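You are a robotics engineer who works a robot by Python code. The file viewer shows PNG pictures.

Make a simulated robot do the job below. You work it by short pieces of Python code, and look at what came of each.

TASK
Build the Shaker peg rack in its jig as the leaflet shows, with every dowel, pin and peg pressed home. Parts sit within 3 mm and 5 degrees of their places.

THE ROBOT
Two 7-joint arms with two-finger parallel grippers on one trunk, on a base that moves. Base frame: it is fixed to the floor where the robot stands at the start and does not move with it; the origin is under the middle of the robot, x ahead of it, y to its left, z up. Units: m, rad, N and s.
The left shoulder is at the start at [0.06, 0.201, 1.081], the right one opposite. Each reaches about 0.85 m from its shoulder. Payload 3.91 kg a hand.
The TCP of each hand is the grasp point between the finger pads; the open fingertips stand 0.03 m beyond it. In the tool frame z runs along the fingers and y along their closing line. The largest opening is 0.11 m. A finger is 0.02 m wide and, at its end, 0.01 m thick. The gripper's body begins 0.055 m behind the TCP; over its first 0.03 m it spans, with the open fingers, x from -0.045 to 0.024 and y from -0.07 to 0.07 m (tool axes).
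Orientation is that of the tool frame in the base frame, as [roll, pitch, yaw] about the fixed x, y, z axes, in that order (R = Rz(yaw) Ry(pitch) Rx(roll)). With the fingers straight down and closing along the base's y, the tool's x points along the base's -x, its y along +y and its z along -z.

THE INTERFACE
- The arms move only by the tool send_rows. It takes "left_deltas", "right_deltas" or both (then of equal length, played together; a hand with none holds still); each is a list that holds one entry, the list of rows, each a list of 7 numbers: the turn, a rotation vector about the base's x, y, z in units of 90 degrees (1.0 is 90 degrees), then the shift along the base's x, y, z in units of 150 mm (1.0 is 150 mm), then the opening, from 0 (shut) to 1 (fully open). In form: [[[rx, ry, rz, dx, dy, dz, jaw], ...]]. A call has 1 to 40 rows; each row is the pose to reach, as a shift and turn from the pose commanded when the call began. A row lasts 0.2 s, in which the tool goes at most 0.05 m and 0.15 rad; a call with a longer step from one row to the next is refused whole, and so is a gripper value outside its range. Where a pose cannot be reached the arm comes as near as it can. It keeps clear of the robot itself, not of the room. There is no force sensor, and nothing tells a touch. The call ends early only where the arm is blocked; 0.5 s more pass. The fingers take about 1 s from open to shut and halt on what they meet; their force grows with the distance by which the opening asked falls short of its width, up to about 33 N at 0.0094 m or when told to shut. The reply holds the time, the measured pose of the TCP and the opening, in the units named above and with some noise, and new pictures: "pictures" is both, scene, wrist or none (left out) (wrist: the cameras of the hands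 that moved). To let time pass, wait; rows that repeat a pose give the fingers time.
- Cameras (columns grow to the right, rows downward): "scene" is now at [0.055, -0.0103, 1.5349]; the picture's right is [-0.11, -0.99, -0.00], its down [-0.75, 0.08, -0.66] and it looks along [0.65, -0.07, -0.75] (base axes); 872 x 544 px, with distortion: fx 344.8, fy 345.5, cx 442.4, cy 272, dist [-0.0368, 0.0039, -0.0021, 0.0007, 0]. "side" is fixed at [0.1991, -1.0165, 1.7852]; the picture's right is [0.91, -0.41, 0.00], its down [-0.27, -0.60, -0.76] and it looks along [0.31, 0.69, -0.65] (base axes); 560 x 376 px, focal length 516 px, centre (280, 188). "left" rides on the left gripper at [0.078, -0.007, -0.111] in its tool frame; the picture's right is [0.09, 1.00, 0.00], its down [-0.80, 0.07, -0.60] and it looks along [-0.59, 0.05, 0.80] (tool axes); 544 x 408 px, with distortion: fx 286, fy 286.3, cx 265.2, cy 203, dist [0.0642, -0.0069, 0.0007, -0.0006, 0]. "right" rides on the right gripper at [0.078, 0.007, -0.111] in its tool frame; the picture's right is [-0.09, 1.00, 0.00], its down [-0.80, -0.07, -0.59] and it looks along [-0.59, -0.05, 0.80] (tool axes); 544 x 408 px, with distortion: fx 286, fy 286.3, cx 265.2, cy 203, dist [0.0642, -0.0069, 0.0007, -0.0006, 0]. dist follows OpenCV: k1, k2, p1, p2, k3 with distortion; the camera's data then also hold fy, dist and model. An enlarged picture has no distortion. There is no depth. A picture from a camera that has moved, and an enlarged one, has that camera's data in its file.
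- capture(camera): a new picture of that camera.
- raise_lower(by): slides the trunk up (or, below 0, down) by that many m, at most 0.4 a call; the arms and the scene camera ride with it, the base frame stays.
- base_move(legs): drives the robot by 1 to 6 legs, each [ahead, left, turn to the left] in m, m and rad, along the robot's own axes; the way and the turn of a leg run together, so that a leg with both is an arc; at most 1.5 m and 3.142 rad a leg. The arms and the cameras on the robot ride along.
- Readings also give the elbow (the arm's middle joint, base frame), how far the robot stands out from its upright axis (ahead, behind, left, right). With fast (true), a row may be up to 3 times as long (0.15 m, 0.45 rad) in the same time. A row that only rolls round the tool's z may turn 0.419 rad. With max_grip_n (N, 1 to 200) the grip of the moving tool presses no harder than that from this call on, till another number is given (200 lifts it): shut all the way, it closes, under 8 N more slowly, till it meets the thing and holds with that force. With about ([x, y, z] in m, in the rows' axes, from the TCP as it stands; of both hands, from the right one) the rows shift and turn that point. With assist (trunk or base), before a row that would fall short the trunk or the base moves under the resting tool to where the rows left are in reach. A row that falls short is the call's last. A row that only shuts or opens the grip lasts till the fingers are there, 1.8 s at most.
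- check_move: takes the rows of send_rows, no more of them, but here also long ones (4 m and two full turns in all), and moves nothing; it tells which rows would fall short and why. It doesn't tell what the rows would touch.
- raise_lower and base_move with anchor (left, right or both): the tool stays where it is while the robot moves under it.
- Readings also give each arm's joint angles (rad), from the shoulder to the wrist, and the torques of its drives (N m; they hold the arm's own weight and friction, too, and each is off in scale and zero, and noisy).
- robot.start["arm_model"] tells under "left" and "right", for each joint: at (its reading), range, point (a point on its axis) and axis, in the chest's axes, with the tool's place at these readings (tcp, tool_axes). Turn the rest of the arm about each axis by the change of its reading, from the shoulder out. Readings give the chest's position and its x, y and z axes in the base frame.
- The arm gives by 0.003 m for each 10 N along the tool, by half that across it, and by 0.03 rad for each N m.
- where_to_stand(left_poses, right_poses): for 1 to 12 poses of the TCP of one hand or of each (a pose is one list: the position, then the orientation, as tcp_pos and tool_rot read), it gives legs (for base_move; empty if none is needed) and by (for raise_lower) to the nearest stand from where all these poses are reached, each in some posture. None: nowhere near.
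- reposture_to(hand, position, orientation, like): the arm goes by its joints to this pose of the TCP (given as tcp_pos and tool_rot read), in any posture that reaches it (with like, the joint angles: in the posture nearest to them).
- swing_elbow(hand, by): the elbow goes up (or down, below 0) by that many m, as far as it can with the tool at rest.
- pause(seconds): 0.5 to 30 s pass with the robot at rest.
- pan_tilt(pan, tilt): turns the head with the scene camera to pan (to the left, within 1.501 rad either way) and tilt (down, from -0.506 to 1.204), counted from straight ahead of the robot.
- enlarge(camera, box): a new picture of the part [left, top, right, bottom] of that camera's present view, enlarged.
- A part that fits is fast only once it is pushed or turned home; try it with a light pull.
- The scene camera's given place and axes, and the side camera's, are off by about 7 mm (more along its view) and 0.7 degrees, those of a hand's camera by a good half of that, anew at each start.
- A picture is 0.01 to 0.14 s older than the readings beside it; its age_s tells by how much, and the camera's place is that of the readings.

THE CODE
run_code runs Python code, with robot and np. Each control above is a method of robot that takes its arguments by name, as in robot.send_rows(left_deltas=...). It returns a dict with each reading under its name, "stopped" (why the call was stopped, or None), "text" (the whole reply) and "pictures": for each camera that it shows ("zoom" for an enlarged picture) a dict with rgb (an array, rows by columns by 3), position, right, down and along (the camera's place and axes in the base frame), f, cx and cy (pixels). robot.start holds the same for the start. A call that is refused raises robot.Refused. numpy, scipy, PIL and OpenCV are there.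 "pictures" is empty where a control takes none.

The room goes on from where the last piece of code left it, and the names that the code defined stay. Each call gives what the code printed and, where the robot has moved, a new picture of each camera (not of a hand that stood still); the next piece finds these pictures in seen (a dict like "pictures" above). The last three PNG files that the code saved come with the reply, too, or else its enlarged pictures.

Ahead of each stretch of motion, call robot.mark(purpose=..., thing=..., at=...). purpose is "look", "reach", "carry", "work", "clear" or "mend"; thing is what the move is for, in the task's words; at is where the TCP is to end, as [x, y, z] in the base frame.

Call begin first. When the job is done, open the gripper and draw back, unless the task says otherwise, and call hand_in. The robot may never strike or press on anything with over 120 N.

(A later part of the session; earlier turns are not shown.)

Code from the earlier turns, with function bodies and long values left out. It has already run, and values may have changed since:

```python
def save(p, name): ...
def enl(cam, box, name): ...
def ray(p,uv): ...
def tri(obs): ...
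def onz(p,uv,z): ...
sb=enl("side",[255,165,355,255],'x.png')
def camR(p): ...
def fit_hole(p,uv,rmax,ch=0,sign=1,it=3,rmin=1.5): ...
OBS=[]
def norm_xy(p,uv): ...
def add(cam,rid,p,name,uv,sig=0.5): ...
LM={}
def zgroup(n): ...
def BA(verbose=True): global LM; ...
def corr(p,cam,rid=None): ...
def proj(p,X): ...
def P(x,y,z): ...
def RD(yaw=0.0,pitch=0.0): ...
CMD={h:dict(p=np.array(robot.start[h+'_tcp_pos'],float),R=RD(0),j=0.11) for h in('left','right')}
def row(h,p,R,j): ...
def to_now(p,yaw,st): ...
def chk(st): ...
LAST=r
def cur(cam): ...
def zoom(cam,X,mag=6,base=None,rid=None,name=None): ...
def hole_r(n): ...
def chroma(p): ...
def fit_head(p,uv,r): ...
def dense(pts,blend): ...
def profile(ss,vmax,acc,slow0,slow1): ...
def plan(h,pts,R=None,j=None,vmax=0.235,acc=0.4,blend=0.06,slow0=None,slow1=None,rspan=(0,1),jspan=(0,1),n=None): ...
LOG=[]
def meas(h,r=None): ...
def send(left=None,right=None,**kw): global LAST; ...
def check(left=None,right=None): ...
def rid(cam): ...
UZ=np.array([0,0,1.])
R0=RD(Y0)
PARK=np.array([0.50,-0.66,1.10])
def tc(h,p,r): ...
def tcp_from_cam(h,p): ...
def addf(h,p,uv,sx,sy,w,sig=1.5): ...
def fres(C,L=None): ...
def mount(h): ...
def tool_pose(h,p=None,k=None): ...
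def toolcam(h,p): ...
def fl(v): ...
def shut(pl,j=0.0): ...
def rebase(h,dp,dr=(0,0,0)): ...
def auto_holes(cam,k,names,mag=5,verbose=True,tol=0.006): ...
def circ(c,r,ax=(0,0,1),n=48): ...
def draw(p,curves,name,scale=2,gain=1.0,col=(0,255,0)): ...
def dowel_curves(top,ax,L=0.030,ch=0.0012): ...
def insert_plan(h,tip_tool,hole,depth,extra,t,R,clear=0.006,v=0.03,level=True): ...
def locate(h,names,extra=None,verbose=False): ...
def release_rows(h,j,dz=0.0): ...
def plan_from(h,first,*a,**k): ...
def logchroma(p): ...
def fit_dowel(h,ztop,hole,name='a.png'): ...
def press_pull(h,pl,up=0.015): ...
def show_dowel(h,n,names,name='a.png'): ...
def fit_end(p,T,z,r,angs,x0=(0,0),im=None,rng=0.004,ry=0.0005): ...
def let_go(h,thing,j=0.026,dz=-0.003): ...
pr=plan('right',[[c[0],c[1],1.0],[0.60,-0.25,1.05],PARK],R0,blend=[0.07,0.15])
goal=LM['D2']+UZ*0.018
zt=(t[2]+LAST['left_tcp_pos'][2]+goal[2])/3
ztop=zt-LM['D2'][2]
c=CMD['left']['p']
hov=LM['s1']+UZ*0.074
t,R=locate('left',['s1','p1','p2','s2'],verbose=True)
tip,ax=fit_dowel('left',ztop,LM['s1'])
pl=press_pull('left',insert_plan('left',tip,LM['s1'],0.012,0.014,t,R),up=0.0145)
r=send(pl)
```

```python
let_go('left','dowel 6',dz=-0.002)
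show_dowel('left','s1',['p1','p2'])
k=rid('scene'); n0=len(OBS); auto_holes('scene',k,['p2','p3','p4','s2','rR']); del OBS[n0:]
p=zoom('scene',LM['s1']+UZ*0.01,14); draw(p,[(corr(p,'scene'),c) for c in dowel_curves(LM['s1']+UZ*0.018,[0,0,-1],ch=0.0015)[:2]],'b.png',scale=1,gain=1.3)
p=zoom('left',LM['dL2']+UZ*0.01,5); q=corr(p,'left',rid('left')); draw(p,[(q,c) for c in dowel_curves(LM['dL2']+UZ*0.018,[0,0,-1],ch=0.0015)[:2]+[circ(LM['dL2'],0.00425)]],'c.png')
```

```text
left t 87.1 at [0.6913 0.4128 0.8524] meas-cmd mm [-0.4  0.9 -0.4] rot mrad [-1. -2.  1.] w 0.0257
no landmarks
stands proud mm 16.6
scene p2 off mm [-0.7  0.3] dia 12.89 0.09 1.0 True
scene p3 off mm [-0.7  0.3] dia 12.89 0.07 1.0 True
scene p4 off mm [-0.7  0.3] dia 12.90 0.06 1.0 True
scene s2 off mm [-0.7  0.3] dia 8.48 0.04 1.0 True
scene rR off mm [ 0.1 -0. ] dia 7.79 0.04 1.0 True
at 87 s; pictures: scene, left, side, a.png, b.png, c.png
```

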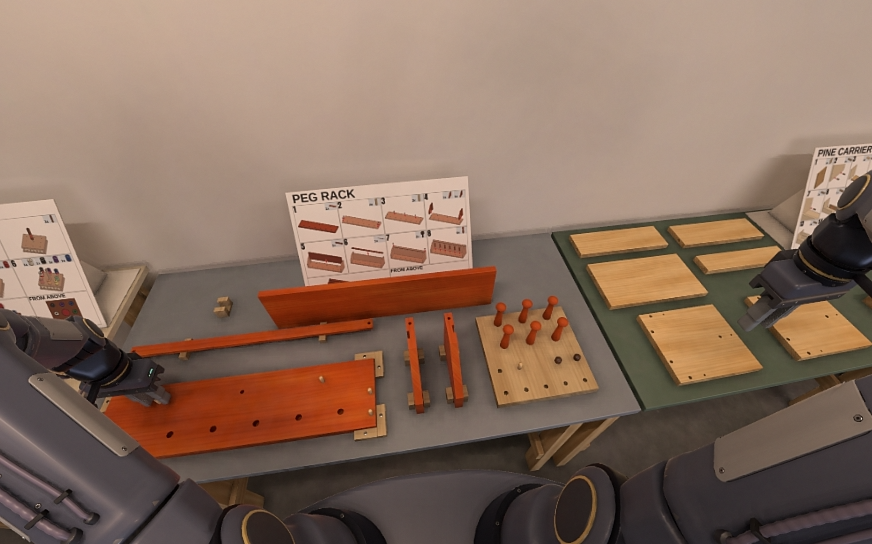

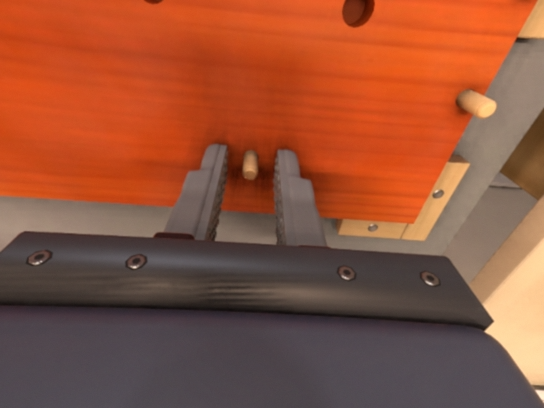

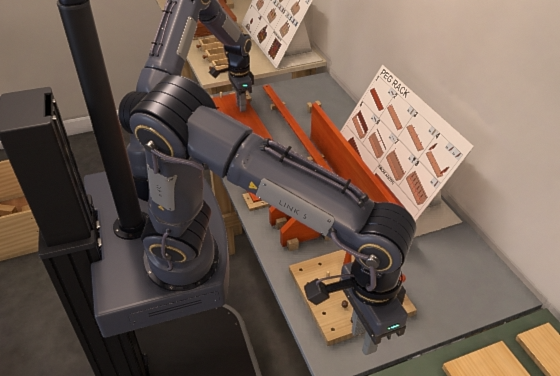

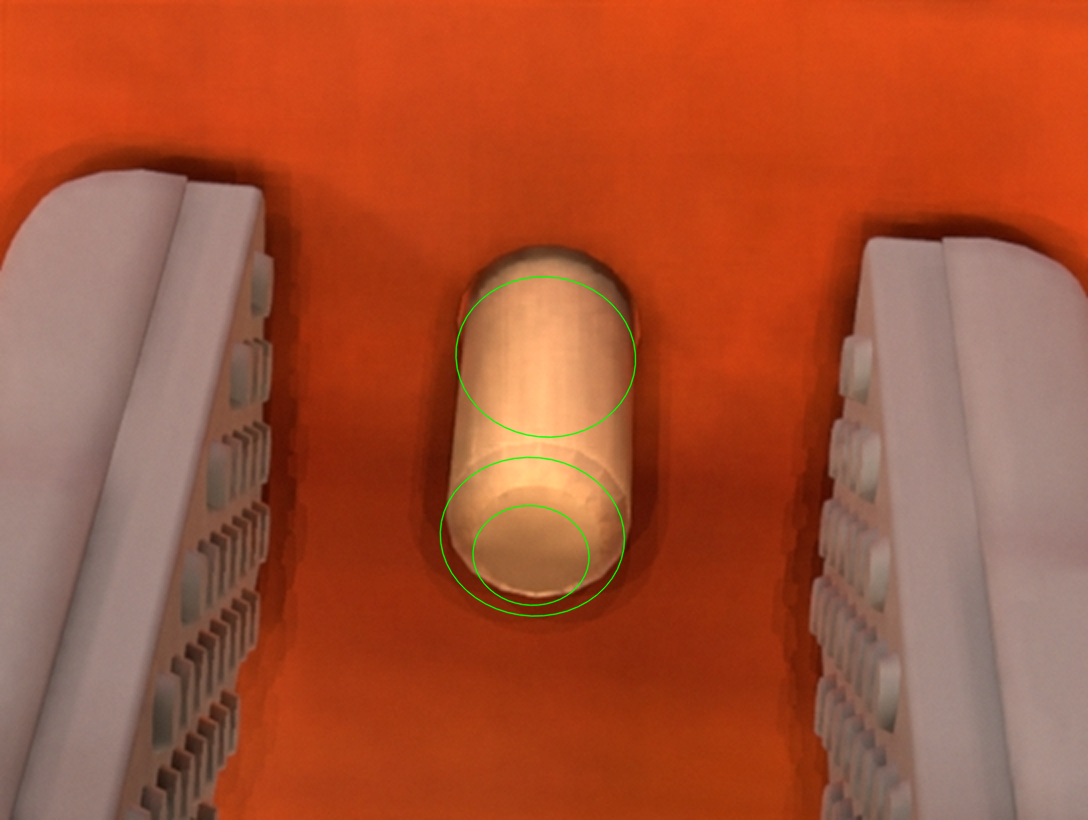

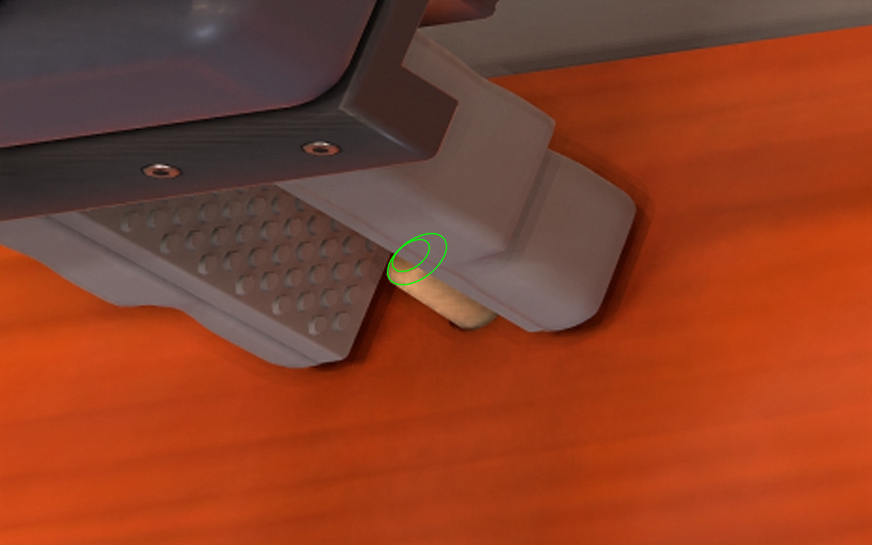

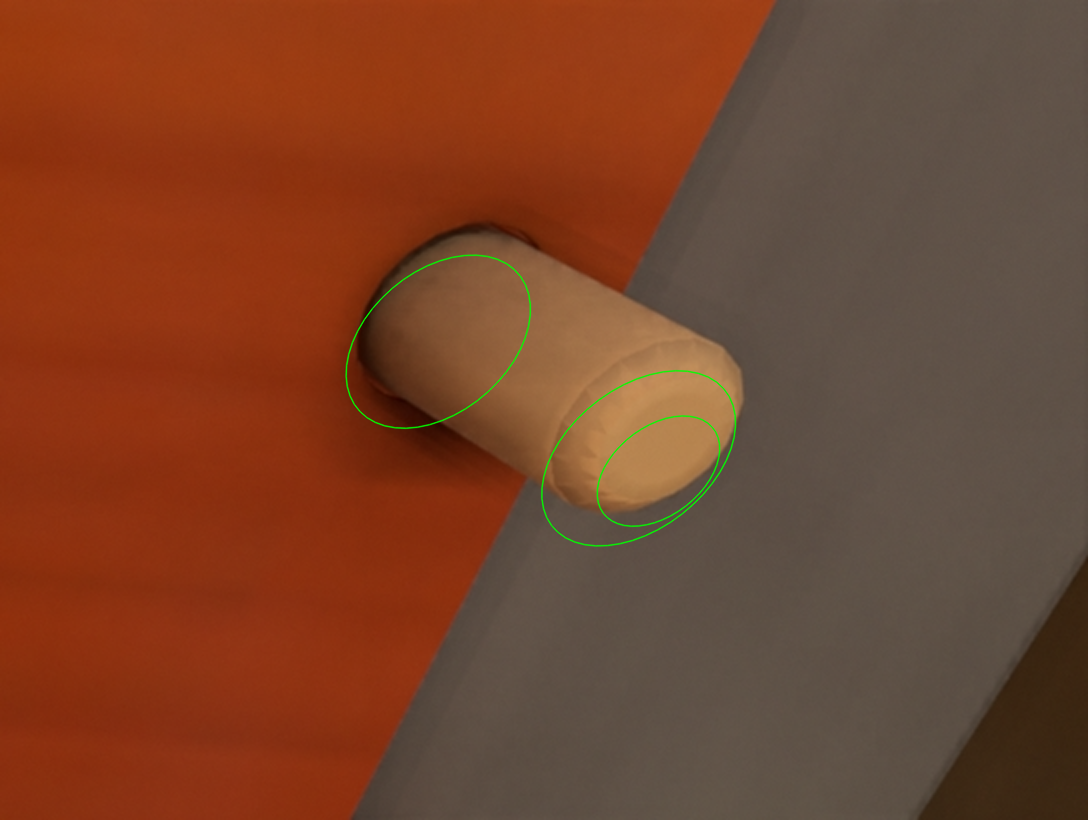

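```python
p=zoom('scene',LM['s1']+UZ*0.006,24); q=corr(p,'scene'); B=LM['s1']+[-0.0007,0.0003,0]
def sil(q,B,ax,L,r=0.004):
    ax=np.array(ax,float);ax/=np.linalg.norm(ax); n=np.cross(ax,B-q['position']); n/=np.linalg.norm(n)
    return [np.array([B+s*n*r,B+s*n*r+ax*L]) for s in(1,-1)]
draw(p,[(q,c) for c in sil(q,B,[0,0,1],0.0165)+[circ(B,0.00425)]+dowel_curves(B+UZ*0.018,[0,0,-1],ch=0.0015)[:2]],'a.png',scale=1,gain=1.5)
p=zoom('side',LM['s1']+UZ*0.01,20); q=corr(p,'side')
draw(p,[(q,c) for c in sil(q,B,[0,0,1],0.0165)+dowel_curves(B+UZ*0.018,[0,0,-1],ch=0.0015)[:2]],'b.png',scale=2,gain=1.5)
```

```text
at 87 s; pictures: a.png, b.png
```

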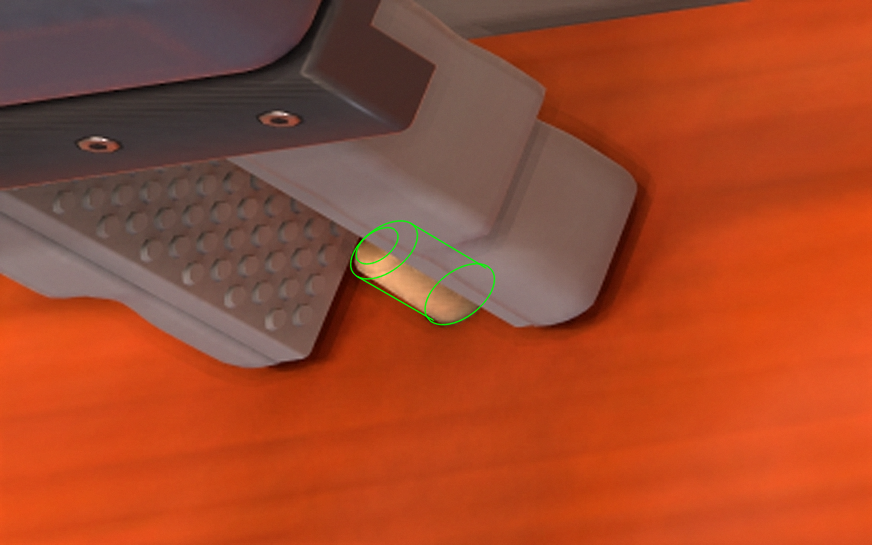

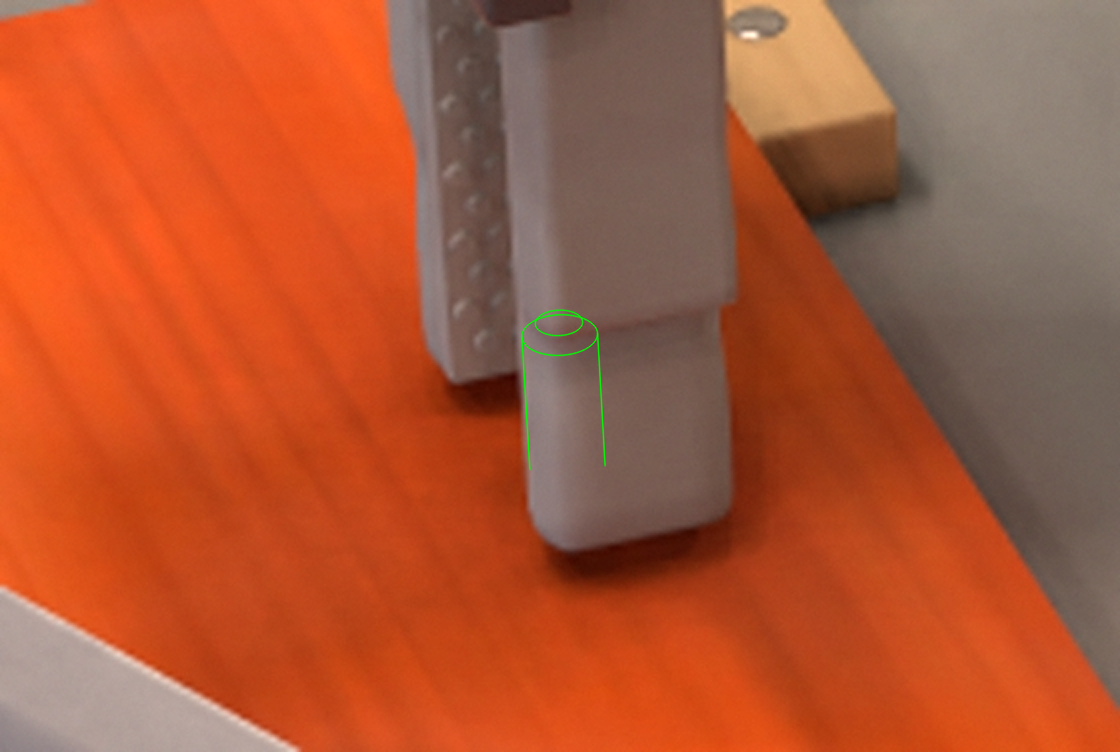

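```python
p=zoom('scene',LM['s1']+UZ*0.006,24); q=corr(p,'scene')
def crop(p,q,box):
    l,t_,r_,b=box; return dict(p,rgb=p['rgb'][t_:b,l:r_]),dict(q,cx=q['cx']-l,cy=q['cy']-t_)
pc,qc=crop(p,q,(335,205,505,340))
draw(pc,[],'a.png',scale=6,gain=1.5)
draw(pc,[(qc,c) for c in sil(q,B,[0,0,1],0.0165)+[circ(B,0.00425)]+dowel_curves(B+UZ*0.018,[0,0,-1],ch=0.0015)[:2]],'b.png',scale=6,gain=1.5)
```

```text
at 87 s; pictures: a.png, b.png
```

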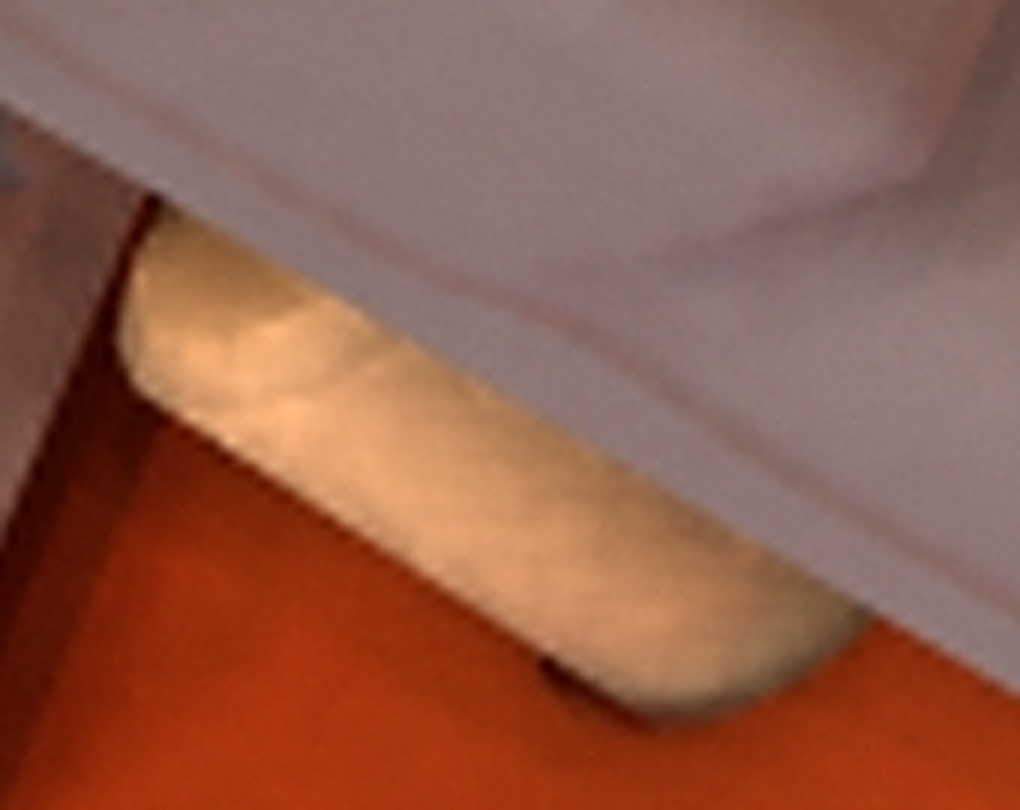

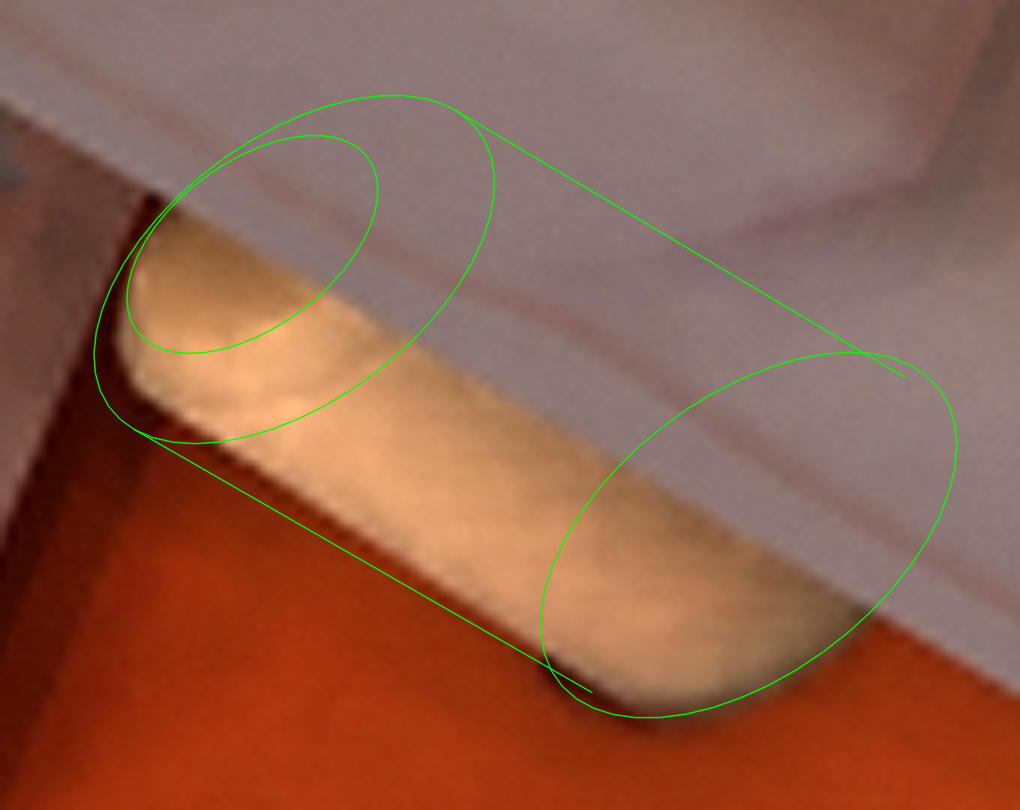

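```python
c=CMD['left']['p']; goal=LM['D7']+UZ*0.018
pl=plan('left',[[c[0],c[1],0.96],[0.63,-0.05,1.0],[goal[0],goal[1],1.0],goal],R0,blend=[0.06,0.1,0.06],slow1=(0.015,0.06))
print(len(pl),check(pl))
robot.mark(purpose="reach",thing="dowel 7",at=fl(goal))
send(shut(pl))
t,R=tool_pose('left'); zt=(t[2]+LAST['left_tcp_pos'][2]+goal[2])/3; print(t,zt)
assert 0.005<LAST['left_gripper_width']<0.009
ztop=zt-LM['D7'][2]
n0=len(OBS); auto_holes('scene',rid('scene'),['p1','p2','p3','rL']); del OBS[n0:]
p=zoom('scene',LM['s1']+UZ*0.006,24); q=corr(p,'scene'); draw(p,[(q,c) for c in dowel_curves(B+UZ*0.018,[0,0,-1],ch=0.0015)[:2]+[circ(B,0.00425)]],'b.png',scale=1,gain=1.3)
c=CMD['left']['p']; hov=LM['s2']+UZ*0.074
pl=plan('left',[[c[0],c[1],1.02],[0.64,-0.06,1.015],[hov[0],hov[1],0.96],hov],R0,blend=[0.055,0.1,0.045],slow0=(0.012,0.06))
print(len(pl),check(pl))
robot.mark(purpose="carry",thing="dowel 7",at=fl(hov))
send(pl)
t,R=locate('left',['s2','p3','p4'],verbose=True)
tip,ax=fit_dowel('left',ztop,LM['s2'])
```

```text
25 every row is in reach
left t 93.6 at [ 0.6162 -0.3518  0.8565] meas-cmd mm [-0.4 -0.5 -0.6] rot mrad [ 1. -0.  1.] w 0.0065
[ 0.6163 -0.352   0.8548] 0.8561467311868304
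scene p1 off mm [-0.8  0.2] dia 12.88 0.12 1.0 True
scene p2 off mm [-0.8  0.2] dia 12.87 0.1 1.0 True
scene p3 off mm [-0.8  0.2] dia 12.89 0.06 1.0 True
scene rL off mm [0.1 0.1] dia 7.70 0.07 1.0 True
21 every row is in reach
left t 98.7 at [0.6812 0.2412 0.8916] meas-cmd mm [-0.7 -0.9 -0.5] rot mrad [ 1. -0.  1.] w 0.0065
left s2 off mm [-1.4  1. ] dia 8.59 0.12 0.97 True
left p3 off mm [-1.5  0.5] dia 13.19 0.4 0.62 False
left40 ['s2'] fix [-0.9  1.   0.2 -1.  -0.8 -0.2] res 0.1 tcp [0.6824 0.2413 0.8937] [3.1413 0.0002 3.0956]
dowel top [ 0.0008 -0.0002  0.0185] bottom [ 0.0008 -0.0001  0.0455] tilt deg [0.  0.2] 0.25 0.41
at 99 s; pictures: scene, left, side, b.png, a.png
```

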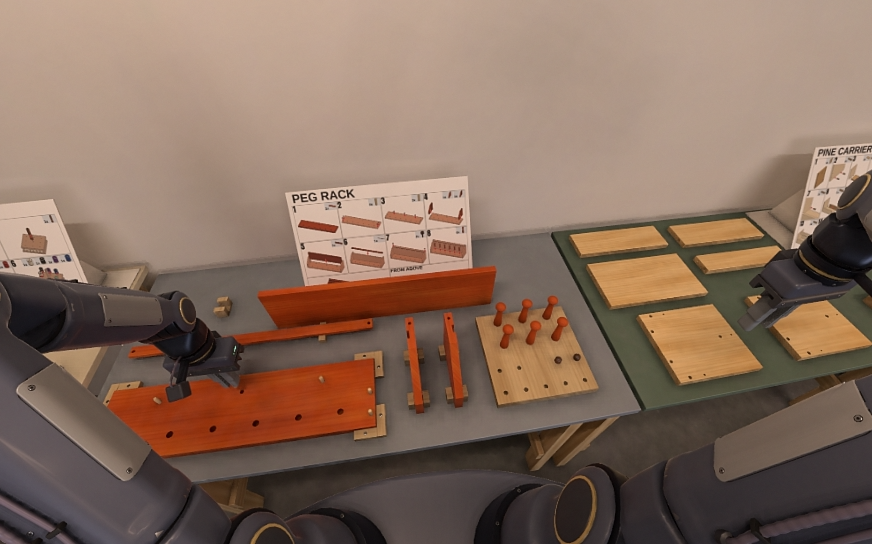

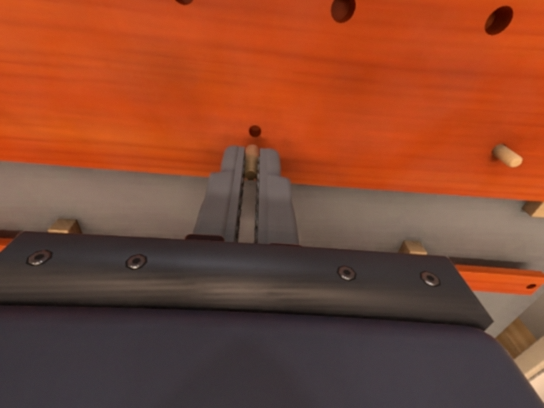

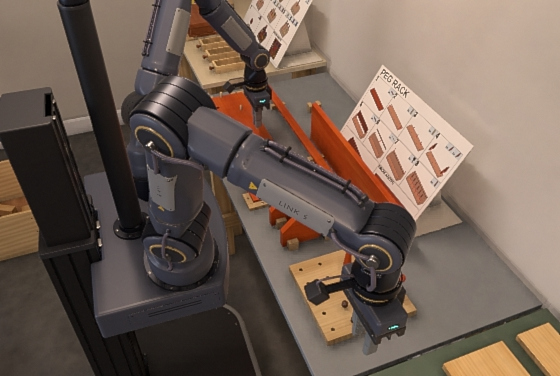

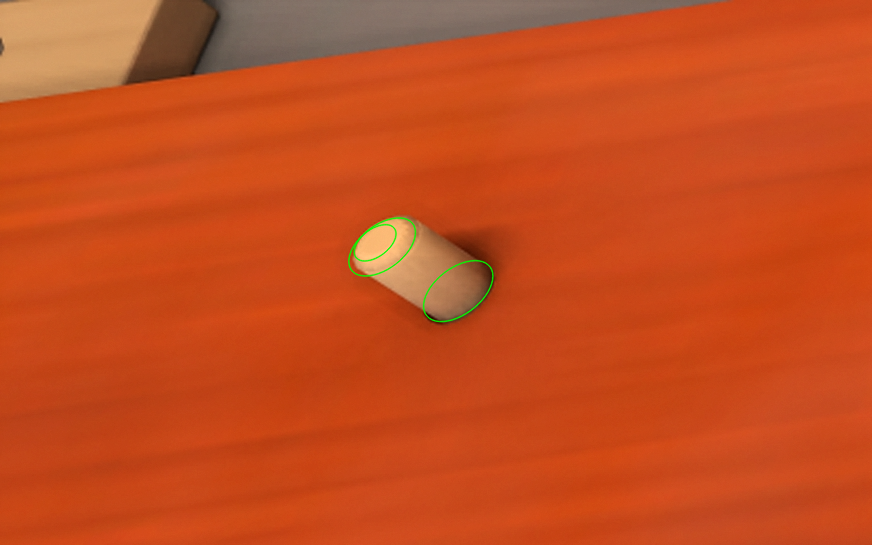

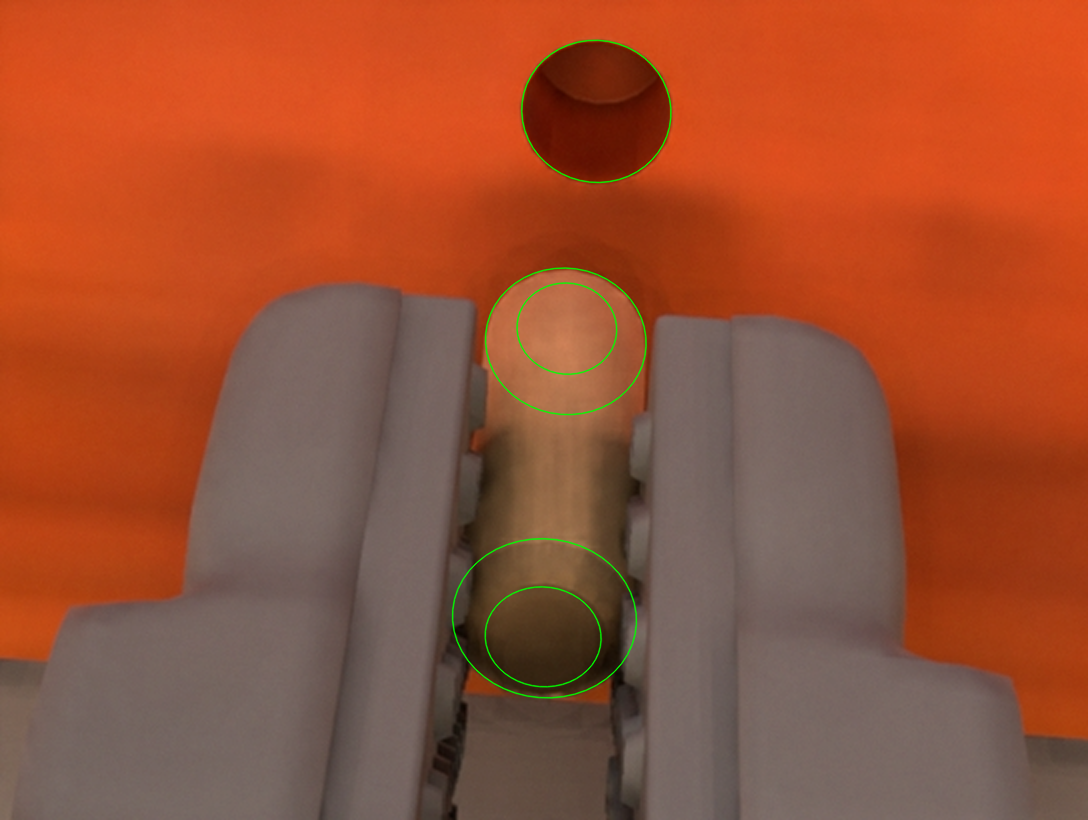

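```python
BN=['dL1','dL2','dR1','dR2','s1','s2','s3','p1','p2','p3','p4','p5','p6']
LM0={n:LM[n].copy() for n in LM}
def board_update(names,verbose=True):
    k=rid('scene'); n0=len(OBS); out=auto_holes('scene',k,names+['rR','rL','tA','tB'] if False else names,verbose=False); del OBS[n0:]
    A=np.array([LM0[n][:2] for n in out]); Bq=np.array([onz(corr(p,'scene'),c,LM0[n][2])[:2] for n,(p,c) in out.items()])
    ca_,cb_=A.mean(0),Bq.mean(0); a,b=A-ca_,Bq-cb_; th=np.arctan2((a[:,0]*b[:,1]-a[:,1]*b[:,0]).sum(),(a*b).sum()) if len(A)>2 else 0
    Rm=np.array([[np.cos(th),-np.sin(th)],[np.sin(th),np.cos(th)]])
    for n in BN: LM[n][:2]=Rm@(LM0[n][:2]-ca_)+cb_
    print('board from',list(out),'shift mm',((cb_-ca_)*1000).round(2),'turn mrad %.2f'%(th*1000))
board_update(['p2','p3','p4','p5','p6','s2'])
t,R=locate('left',['p2','p4'],verbose=True)
pl=press_pull('left',insert_plan('left',tip,LM['s2'],0.012,0.014,t,R),up=0.0145)
robot.mark(purpose="work",thing="dowel 7, pressed home and tried with a light pull",at=fl(LM['s2']+UZ*0.034))
r=send(pl); print(r['left_joint torques'],LOG[-2]['left_joint torques'])
show_dowel('left','s2',['p2','p3','p4'])
```

```text
board from ['p2', 'p3', 'p4', 'p5', 'p6', 's2'] shift mm [-0.71  0.25] turn mrad 0.56
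left p2 off mm [ 0.7 -0.9] dia 12.77 0.21 0.96 True
left40 ['s2', 'p2'] fix [-0.6  0.8 -0.7 -0.2 -0.7  1.6] res 0.3 tcp [0.6815 0.2416 0.8942] [ 3.1403 -0.0007  3.0942]
tip to hole mm [  0.5   0.9 -29.1]
left t 101.5 at [0.6836 0.2421 0.848 ] meas-cmd mm [ 1.2 -0.9 -3.5] rot mrad [2. 2. 1.] w 0.0065
[-5.15, -16.26, 1.06, -3.61, 0.0, 0.19, -0.13] [-3.77, -12.77, 1.11, -3.73, 0.01, 0.13, -0.07]
no landmarks
stands proud mm 17.3
at 102 s; pictures: scene, left, side, a.png
```

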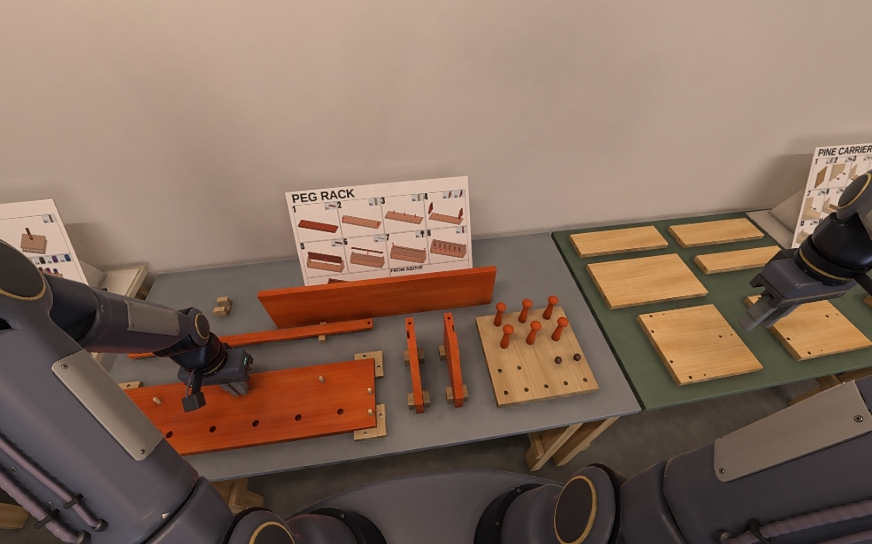

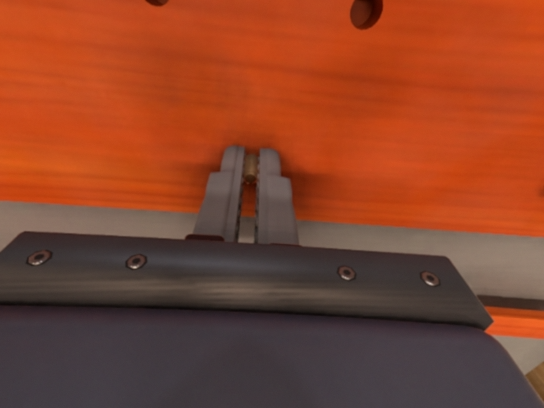

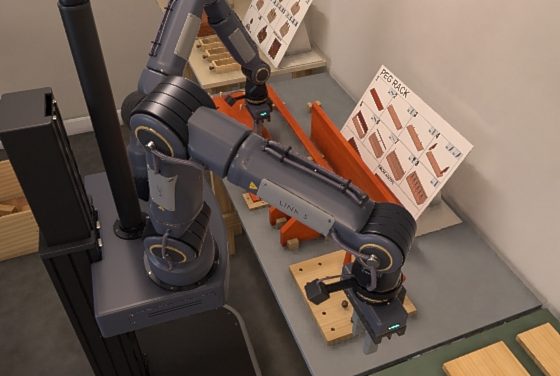

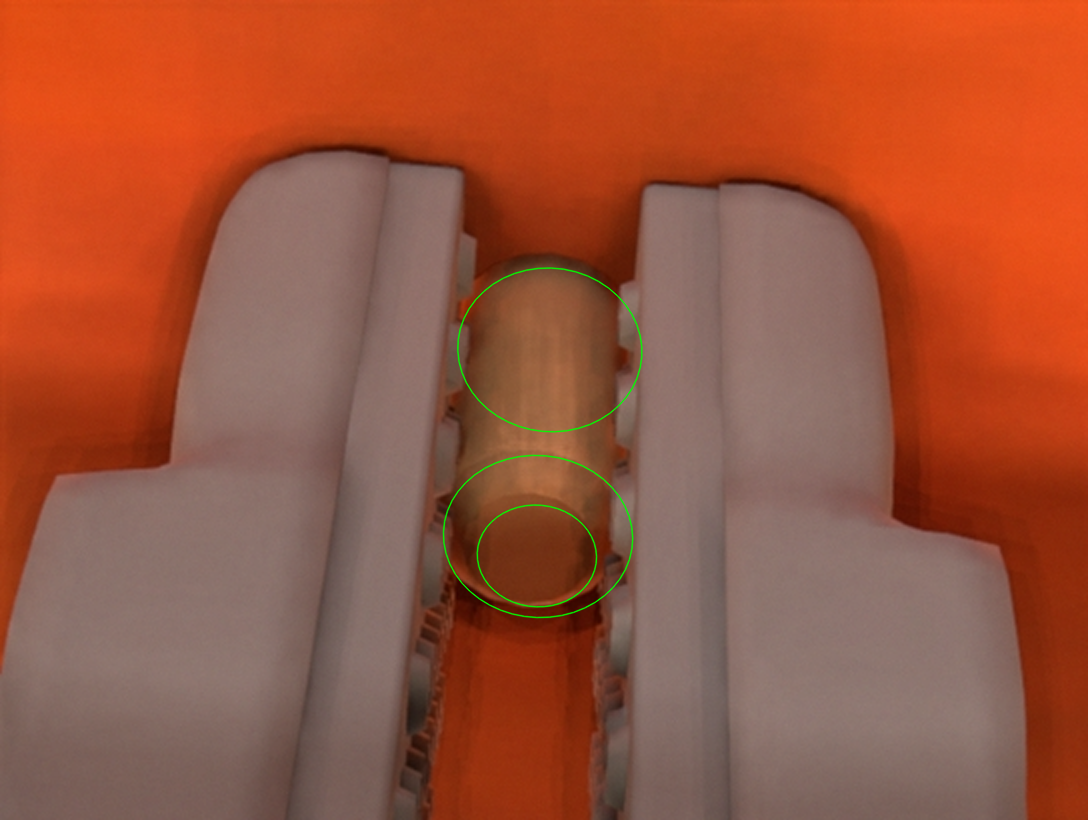

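```python
let_go('left','dowel 7',dz=-0.002)
n0=len(OBS); auto_holes('scene',rid('scene'),['tA','tB','rR','p5','p6']); del OBS[n0:]
m1=enl('scene',[392,305,482,365],'a.png'); m2=enl('scene',[392,360,482,420],'b.png'); m3=enl('scene',[295,345,415,445],'c.png')
```

```text
left t 102.5 at [0.6816 0.2423 0.8506] meas-cmd mm [-0.8 -0.7  1.1] rot mrad [2. 1. 1.] w 0.0258
scene tA off mm [0. 0.] dia 6.54 0.04 1.0 True
scene tB off mm [ 0. -0.] dia 6.54 0.05 1.0 True
scene rR off mm [0. 0.] dia 7.80 0.06 1.0 True
scene p5 off mm [0.  0.1] dia 12.91 0.06 1.0 True
scene p6 off mm [0.  0.1] dia 12.87 0.08 1.0 True
at 103 s; pictures: scene, left, side, a.png, b.png, c.png
```

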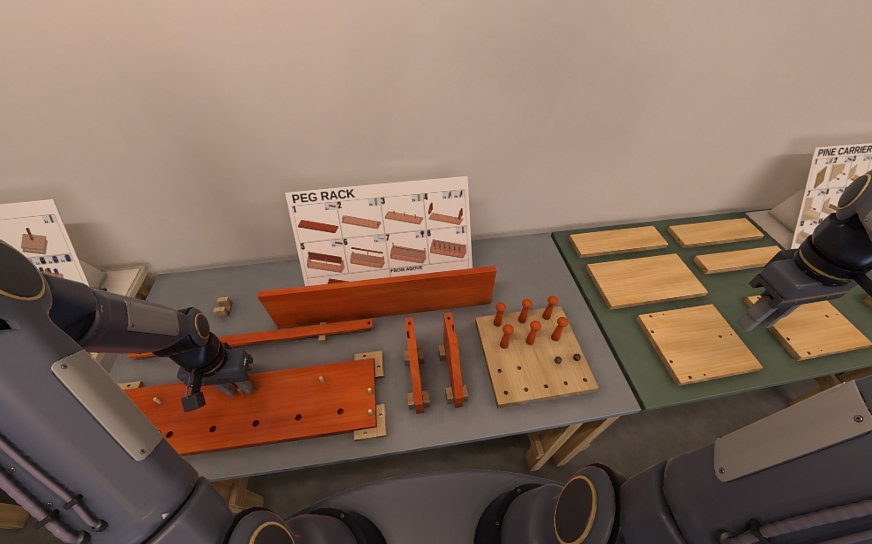

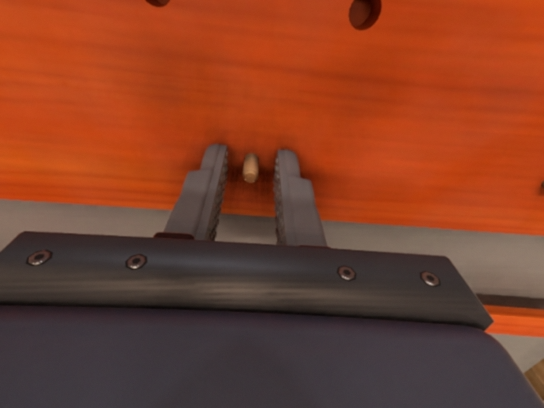

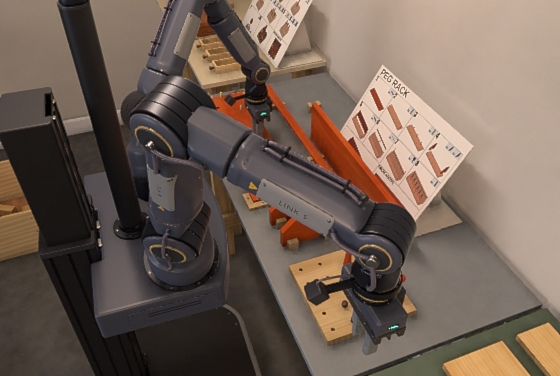

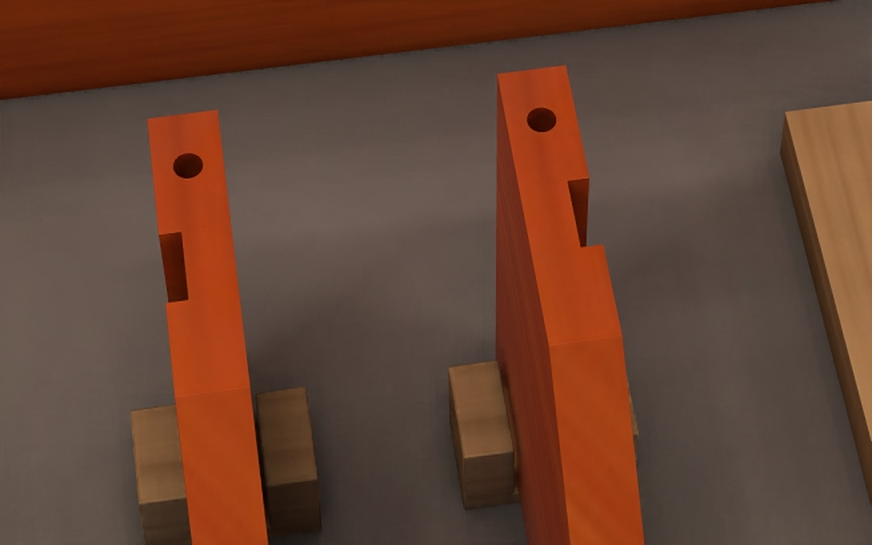

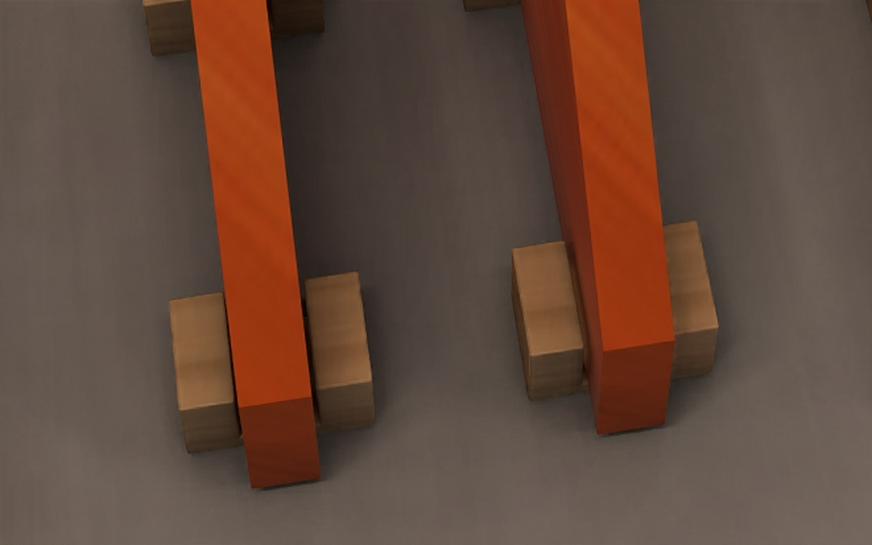

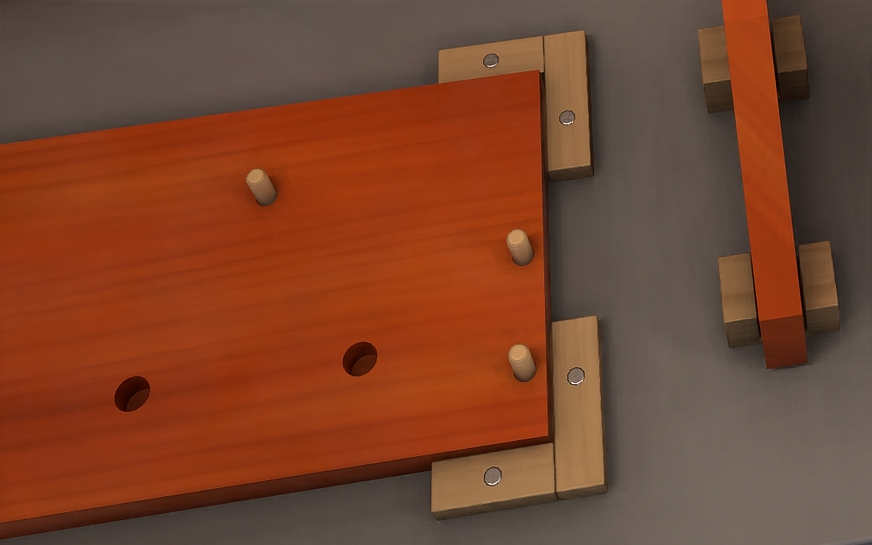

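```python
M1,M2,M3=[corr(p,'scene') for p in(m1,m2,m3)]
def axes():
    u=LM['dL1']-LM['dR1']; u[2]=0; L=np.linalg.norm(u); u/=L; return u,np.array([u[1],-u[0],0]),L
U,V,LL=axes(); print(U,V,LL)
def uv_(X,O): return np.array([(X-O)@U,(X-O)@V,X[2]-O[2]])*1000
O=LM['dR1']
print('board corners',uv_(onz(M3,(547,436),O[2]),O),uv_(onz(M3,(539,70.5),O[2]),O))
for n in BN: print(n,uv_(LM[n],O).round(1))
zt=LM['tA'][2]
for nm,O,pts in[('A',LM['tA'],dict(bl=(148,119),br=(218,110.5),g1=(159.5,235),g2=(181.5,232),g3=(188.5,299.5),g4=(166.5,302),fl=(176,397),fr=(249,388.5))),
                ('B',LM['tB'],dict(bl=(497.5,73.5),br=(566,65.5),g1=(589,178.5),g2=(567.5,181),g3=(580.5,247),g4=(603,245),fl=(550,346),fr=(621.5,337)))]:
    for k,uv in pts.items(): print(nm,k,uv_(onz(M1,uv,zt),O).round(1))
def onplane(q,uv,P0,n):
    o,d=ray(q,uv); return o+d*((P0-o)@n)/(d@n)
for nm,O,pts in[('A',LM['tA'],[(239.5,405),(311,397),(251.5,487),(319.5,479)]),('B',LM['tB'],[(603,350),(673.5,341),(597.5,433),(665,424)])]:
    for uv in pts: print(nm,uv_(onplane(M2,uv,O-V*0.137,V),O).round(1))
Sb=corr(sb,'side')
for uv in[(187,287),(187,344),(425,122),(314,152),(412,279)]: print('side cam B right face',uv_(onplane(Sb,uv,LM['tB']-U*0.008,U),LM['tB']).round(1))
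```

```text
[0.0502 0.9987 0.    ] [ 0.9987 -0.0502  0.    ] 0.5438856494365912
board corners [ -7.6752 -25.3197   0.    ] [ -7.9707 124.2202   0.    ]
dL1 [543.9  -0.    0. ]
dL2 [543.8  45.    0. ]
dR1 [0. 0. 0.]
dR2 [ 0.1 45.  -0. ]
s1 [441.9  85.5   0. ]
s2 [272.   85.5   0. ]
s3 [102.   85.5   0. ]
p1 [481.9  13.9  -0. ]
p2 [397.9  14.    0. ]
p3 [313.9  14.    0. ]
p4 [230.  14.   0.]
p5 [146.   13.9   0. ]
p6 [62.  13.9  0. ]
A bl [ 7.7 13.6  0. ]
A br [-8.2 13.5  0. ]
A g1 [  7.7 -17.1   0. ]
A g2 [  2.8 -17.1   0. ]
A g3 [  2.9 -34.2   0. ]
A g4 [  7.6 -34.    0. ]
A fl [  7.6 -57.2   0. ]
A fr [ -7.8 -57.5   0. ]
B bl [ 7.7 13.8 -0. ]
B br [-8.1 13.6 -0. ]
B g1 [ -8.  -17.1  -0. ]
B g2 [ -3.1 -17.   -0. ]
B g3 [ -3.1 -34.2  -0. ]
B g4 [ -8.  -34.4  -0. ]
B fl [  7.6 -57.2  -0. ]
B fr [ -7.9 -57.4  -0. ]
A [   7.5 -137.   -76.3]
A [  -7.9 -137.   -78. ]
A [   7.8 -137.  -126.1]
A [  -7.7 -137.  -127.9]
B [   8.1 -137.   -76.9]
B [  -7.6 -137.   -78. ]
B [   7.9 -137.  -126.4]
B [  -7.9 -137.  -127.4]
side cam B right face [  -8.  -135.2  -80.2]
side cam B right face [  -8.  -135.  -129.9]
side cam B right face [-8.  13.3  2. ]
side cam B right face [ -8.  -57.3   1.8]
side cam B right face [  -8.    15.4 -130. ]
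at 103 s; pictures: none, as the robot has not moved
```

```python
t,R=meas('right'); p=zoom('side',t+UZ*0.04,4.5); q=corr(p,'side')
def boxc(x0,x1,y0,y1,z): return np.array([[x0,y0,z],[x1,y0,z],[x1,y1,z],[x0,y1,z],[x0,y0,z]])
draw(p,[(q,t+R.apply(boxc(-0.024,0.024,-0.07,0.07,-0.055))),(q,t+R.apply(boxc(-0.045,0.024,-0.07,0.07,-0.085)))],'a.png',gain=1.5)
p=zoom('scene',t+UZ*0.04,6); q=corr(p,'scene')
draw(p,[(q,t+R.apply(boxc(-0.024,0.024,-0.07,0.07,-0.055)))],'b.png',scale=1,gain=1.6)
t,R=meas('left'); p=zoom('scene',t+UZ*0.03,9); q=corr(p,'scene')
draw(p,[(q,t+R.apply(boxc(-0.024,0.024,-0.07,0.07,-0.055)))],'c.png',scale=1,gain=1.6)
```

```text
at 103 s; pictures: a.png, b.png, c.png
```

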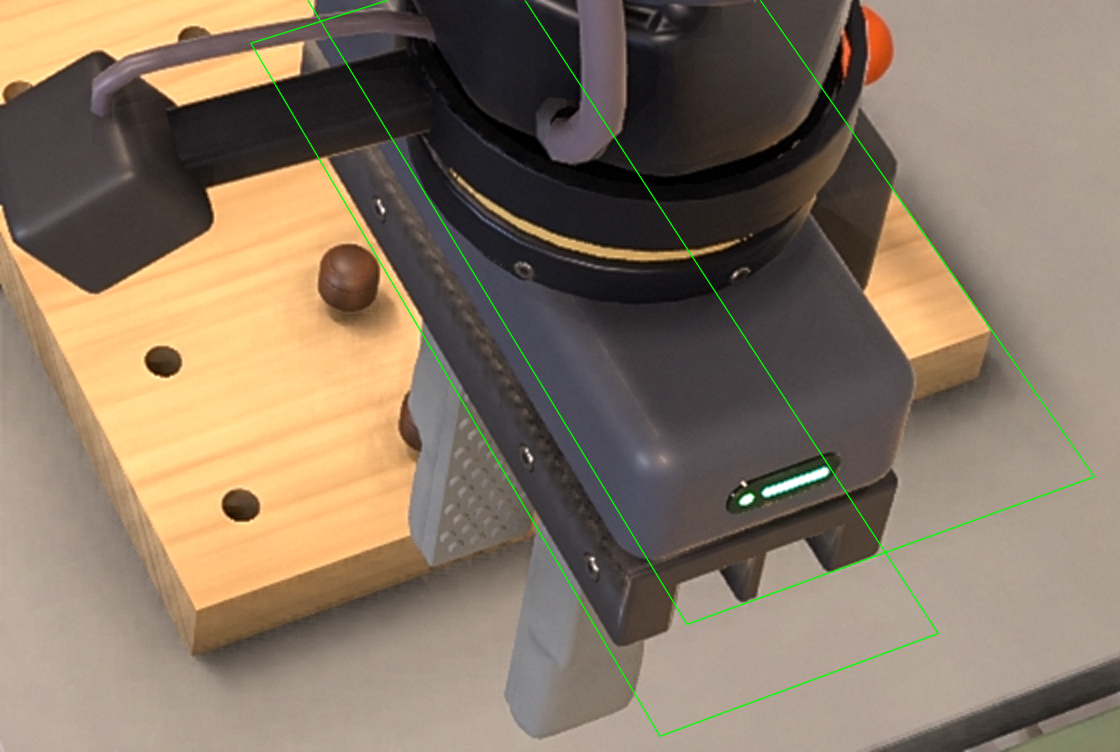

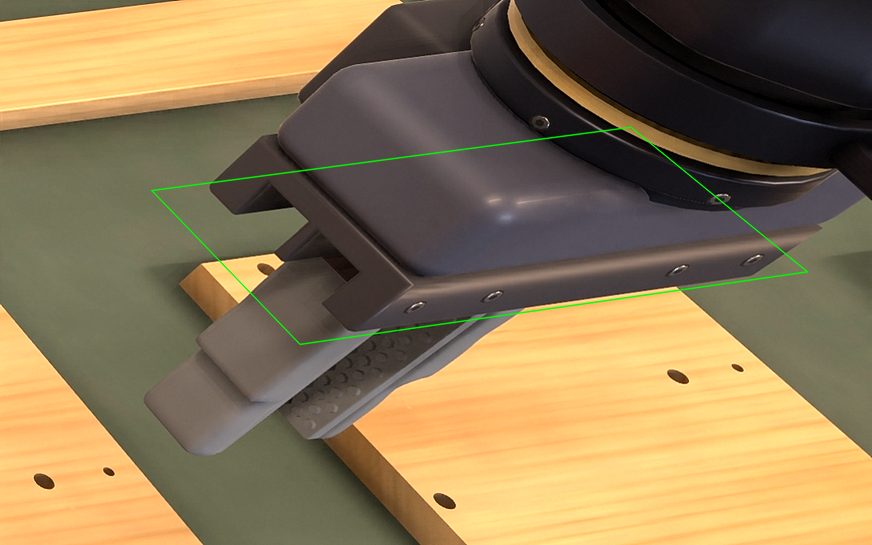

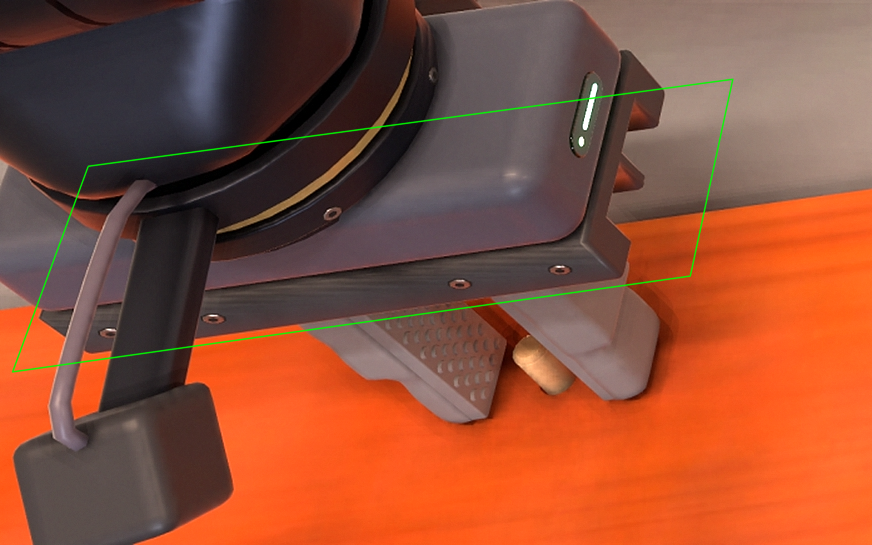

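```python
VG=0.039; VT=0.1109
c=CMD['left']['p']; goal=LM['tB']+V*(VG-VT)-U*0.0001+UZ*(0.002-0.055)
pl=plan('left',[[c[0],c[1],0.97],[0.645,-0.03,1.01],[goal[0],goal[1],1.02],goal],R0,0.04,blend=[0.06,0.08,0.04],slow1=(0.012,0.05),jspan=(0.1,0.6))
print(len(pl),check(pl)); print(np.array([x[0] for x in pl])[-10:])
robot.mark(purpose="reach",thing="left side",at=fl(goal))
send(shut(pl))
t,R=tool_pose('left'); print(t,R.as_euler('xyz'),goal)
g1=enl('left',[190,0,330,105],'a.png')
```

```text
19 every row is in reach
[[ 0.646  -0.028   1.008 ]
 [ 0.641  -0.0722  1.012 ]
 [ 0.6365 -0.1165  1.0149]
 [ 0.6321 -0.1609  1.0174]
 [ 0.6282 -0.2004  1.0035]
 [ 0.6277 -0.2057  0.9597]
 [ 0.6277 -0.2057  0.9226]
 [ 0.6277 -0.2057  0.9   ]
 [ 0.6277 -0.2057  0.8893]
 [ 0.6277 -0.2057  0.8829]]
left t 107.6 at [ 0.629  -0.2066  0.8838] meas-cmd mm [ 1.3 -0.9  0.9] rot mrad [5. 3. 7.] w 0.0157
[ 0.6272 -0.2054  0.8831] [ 3.1399 -0.002   3.0979] [ 0.6277 -0.2057  0.8829]
at 108 s; pictures: scene, left, side, a.png
```

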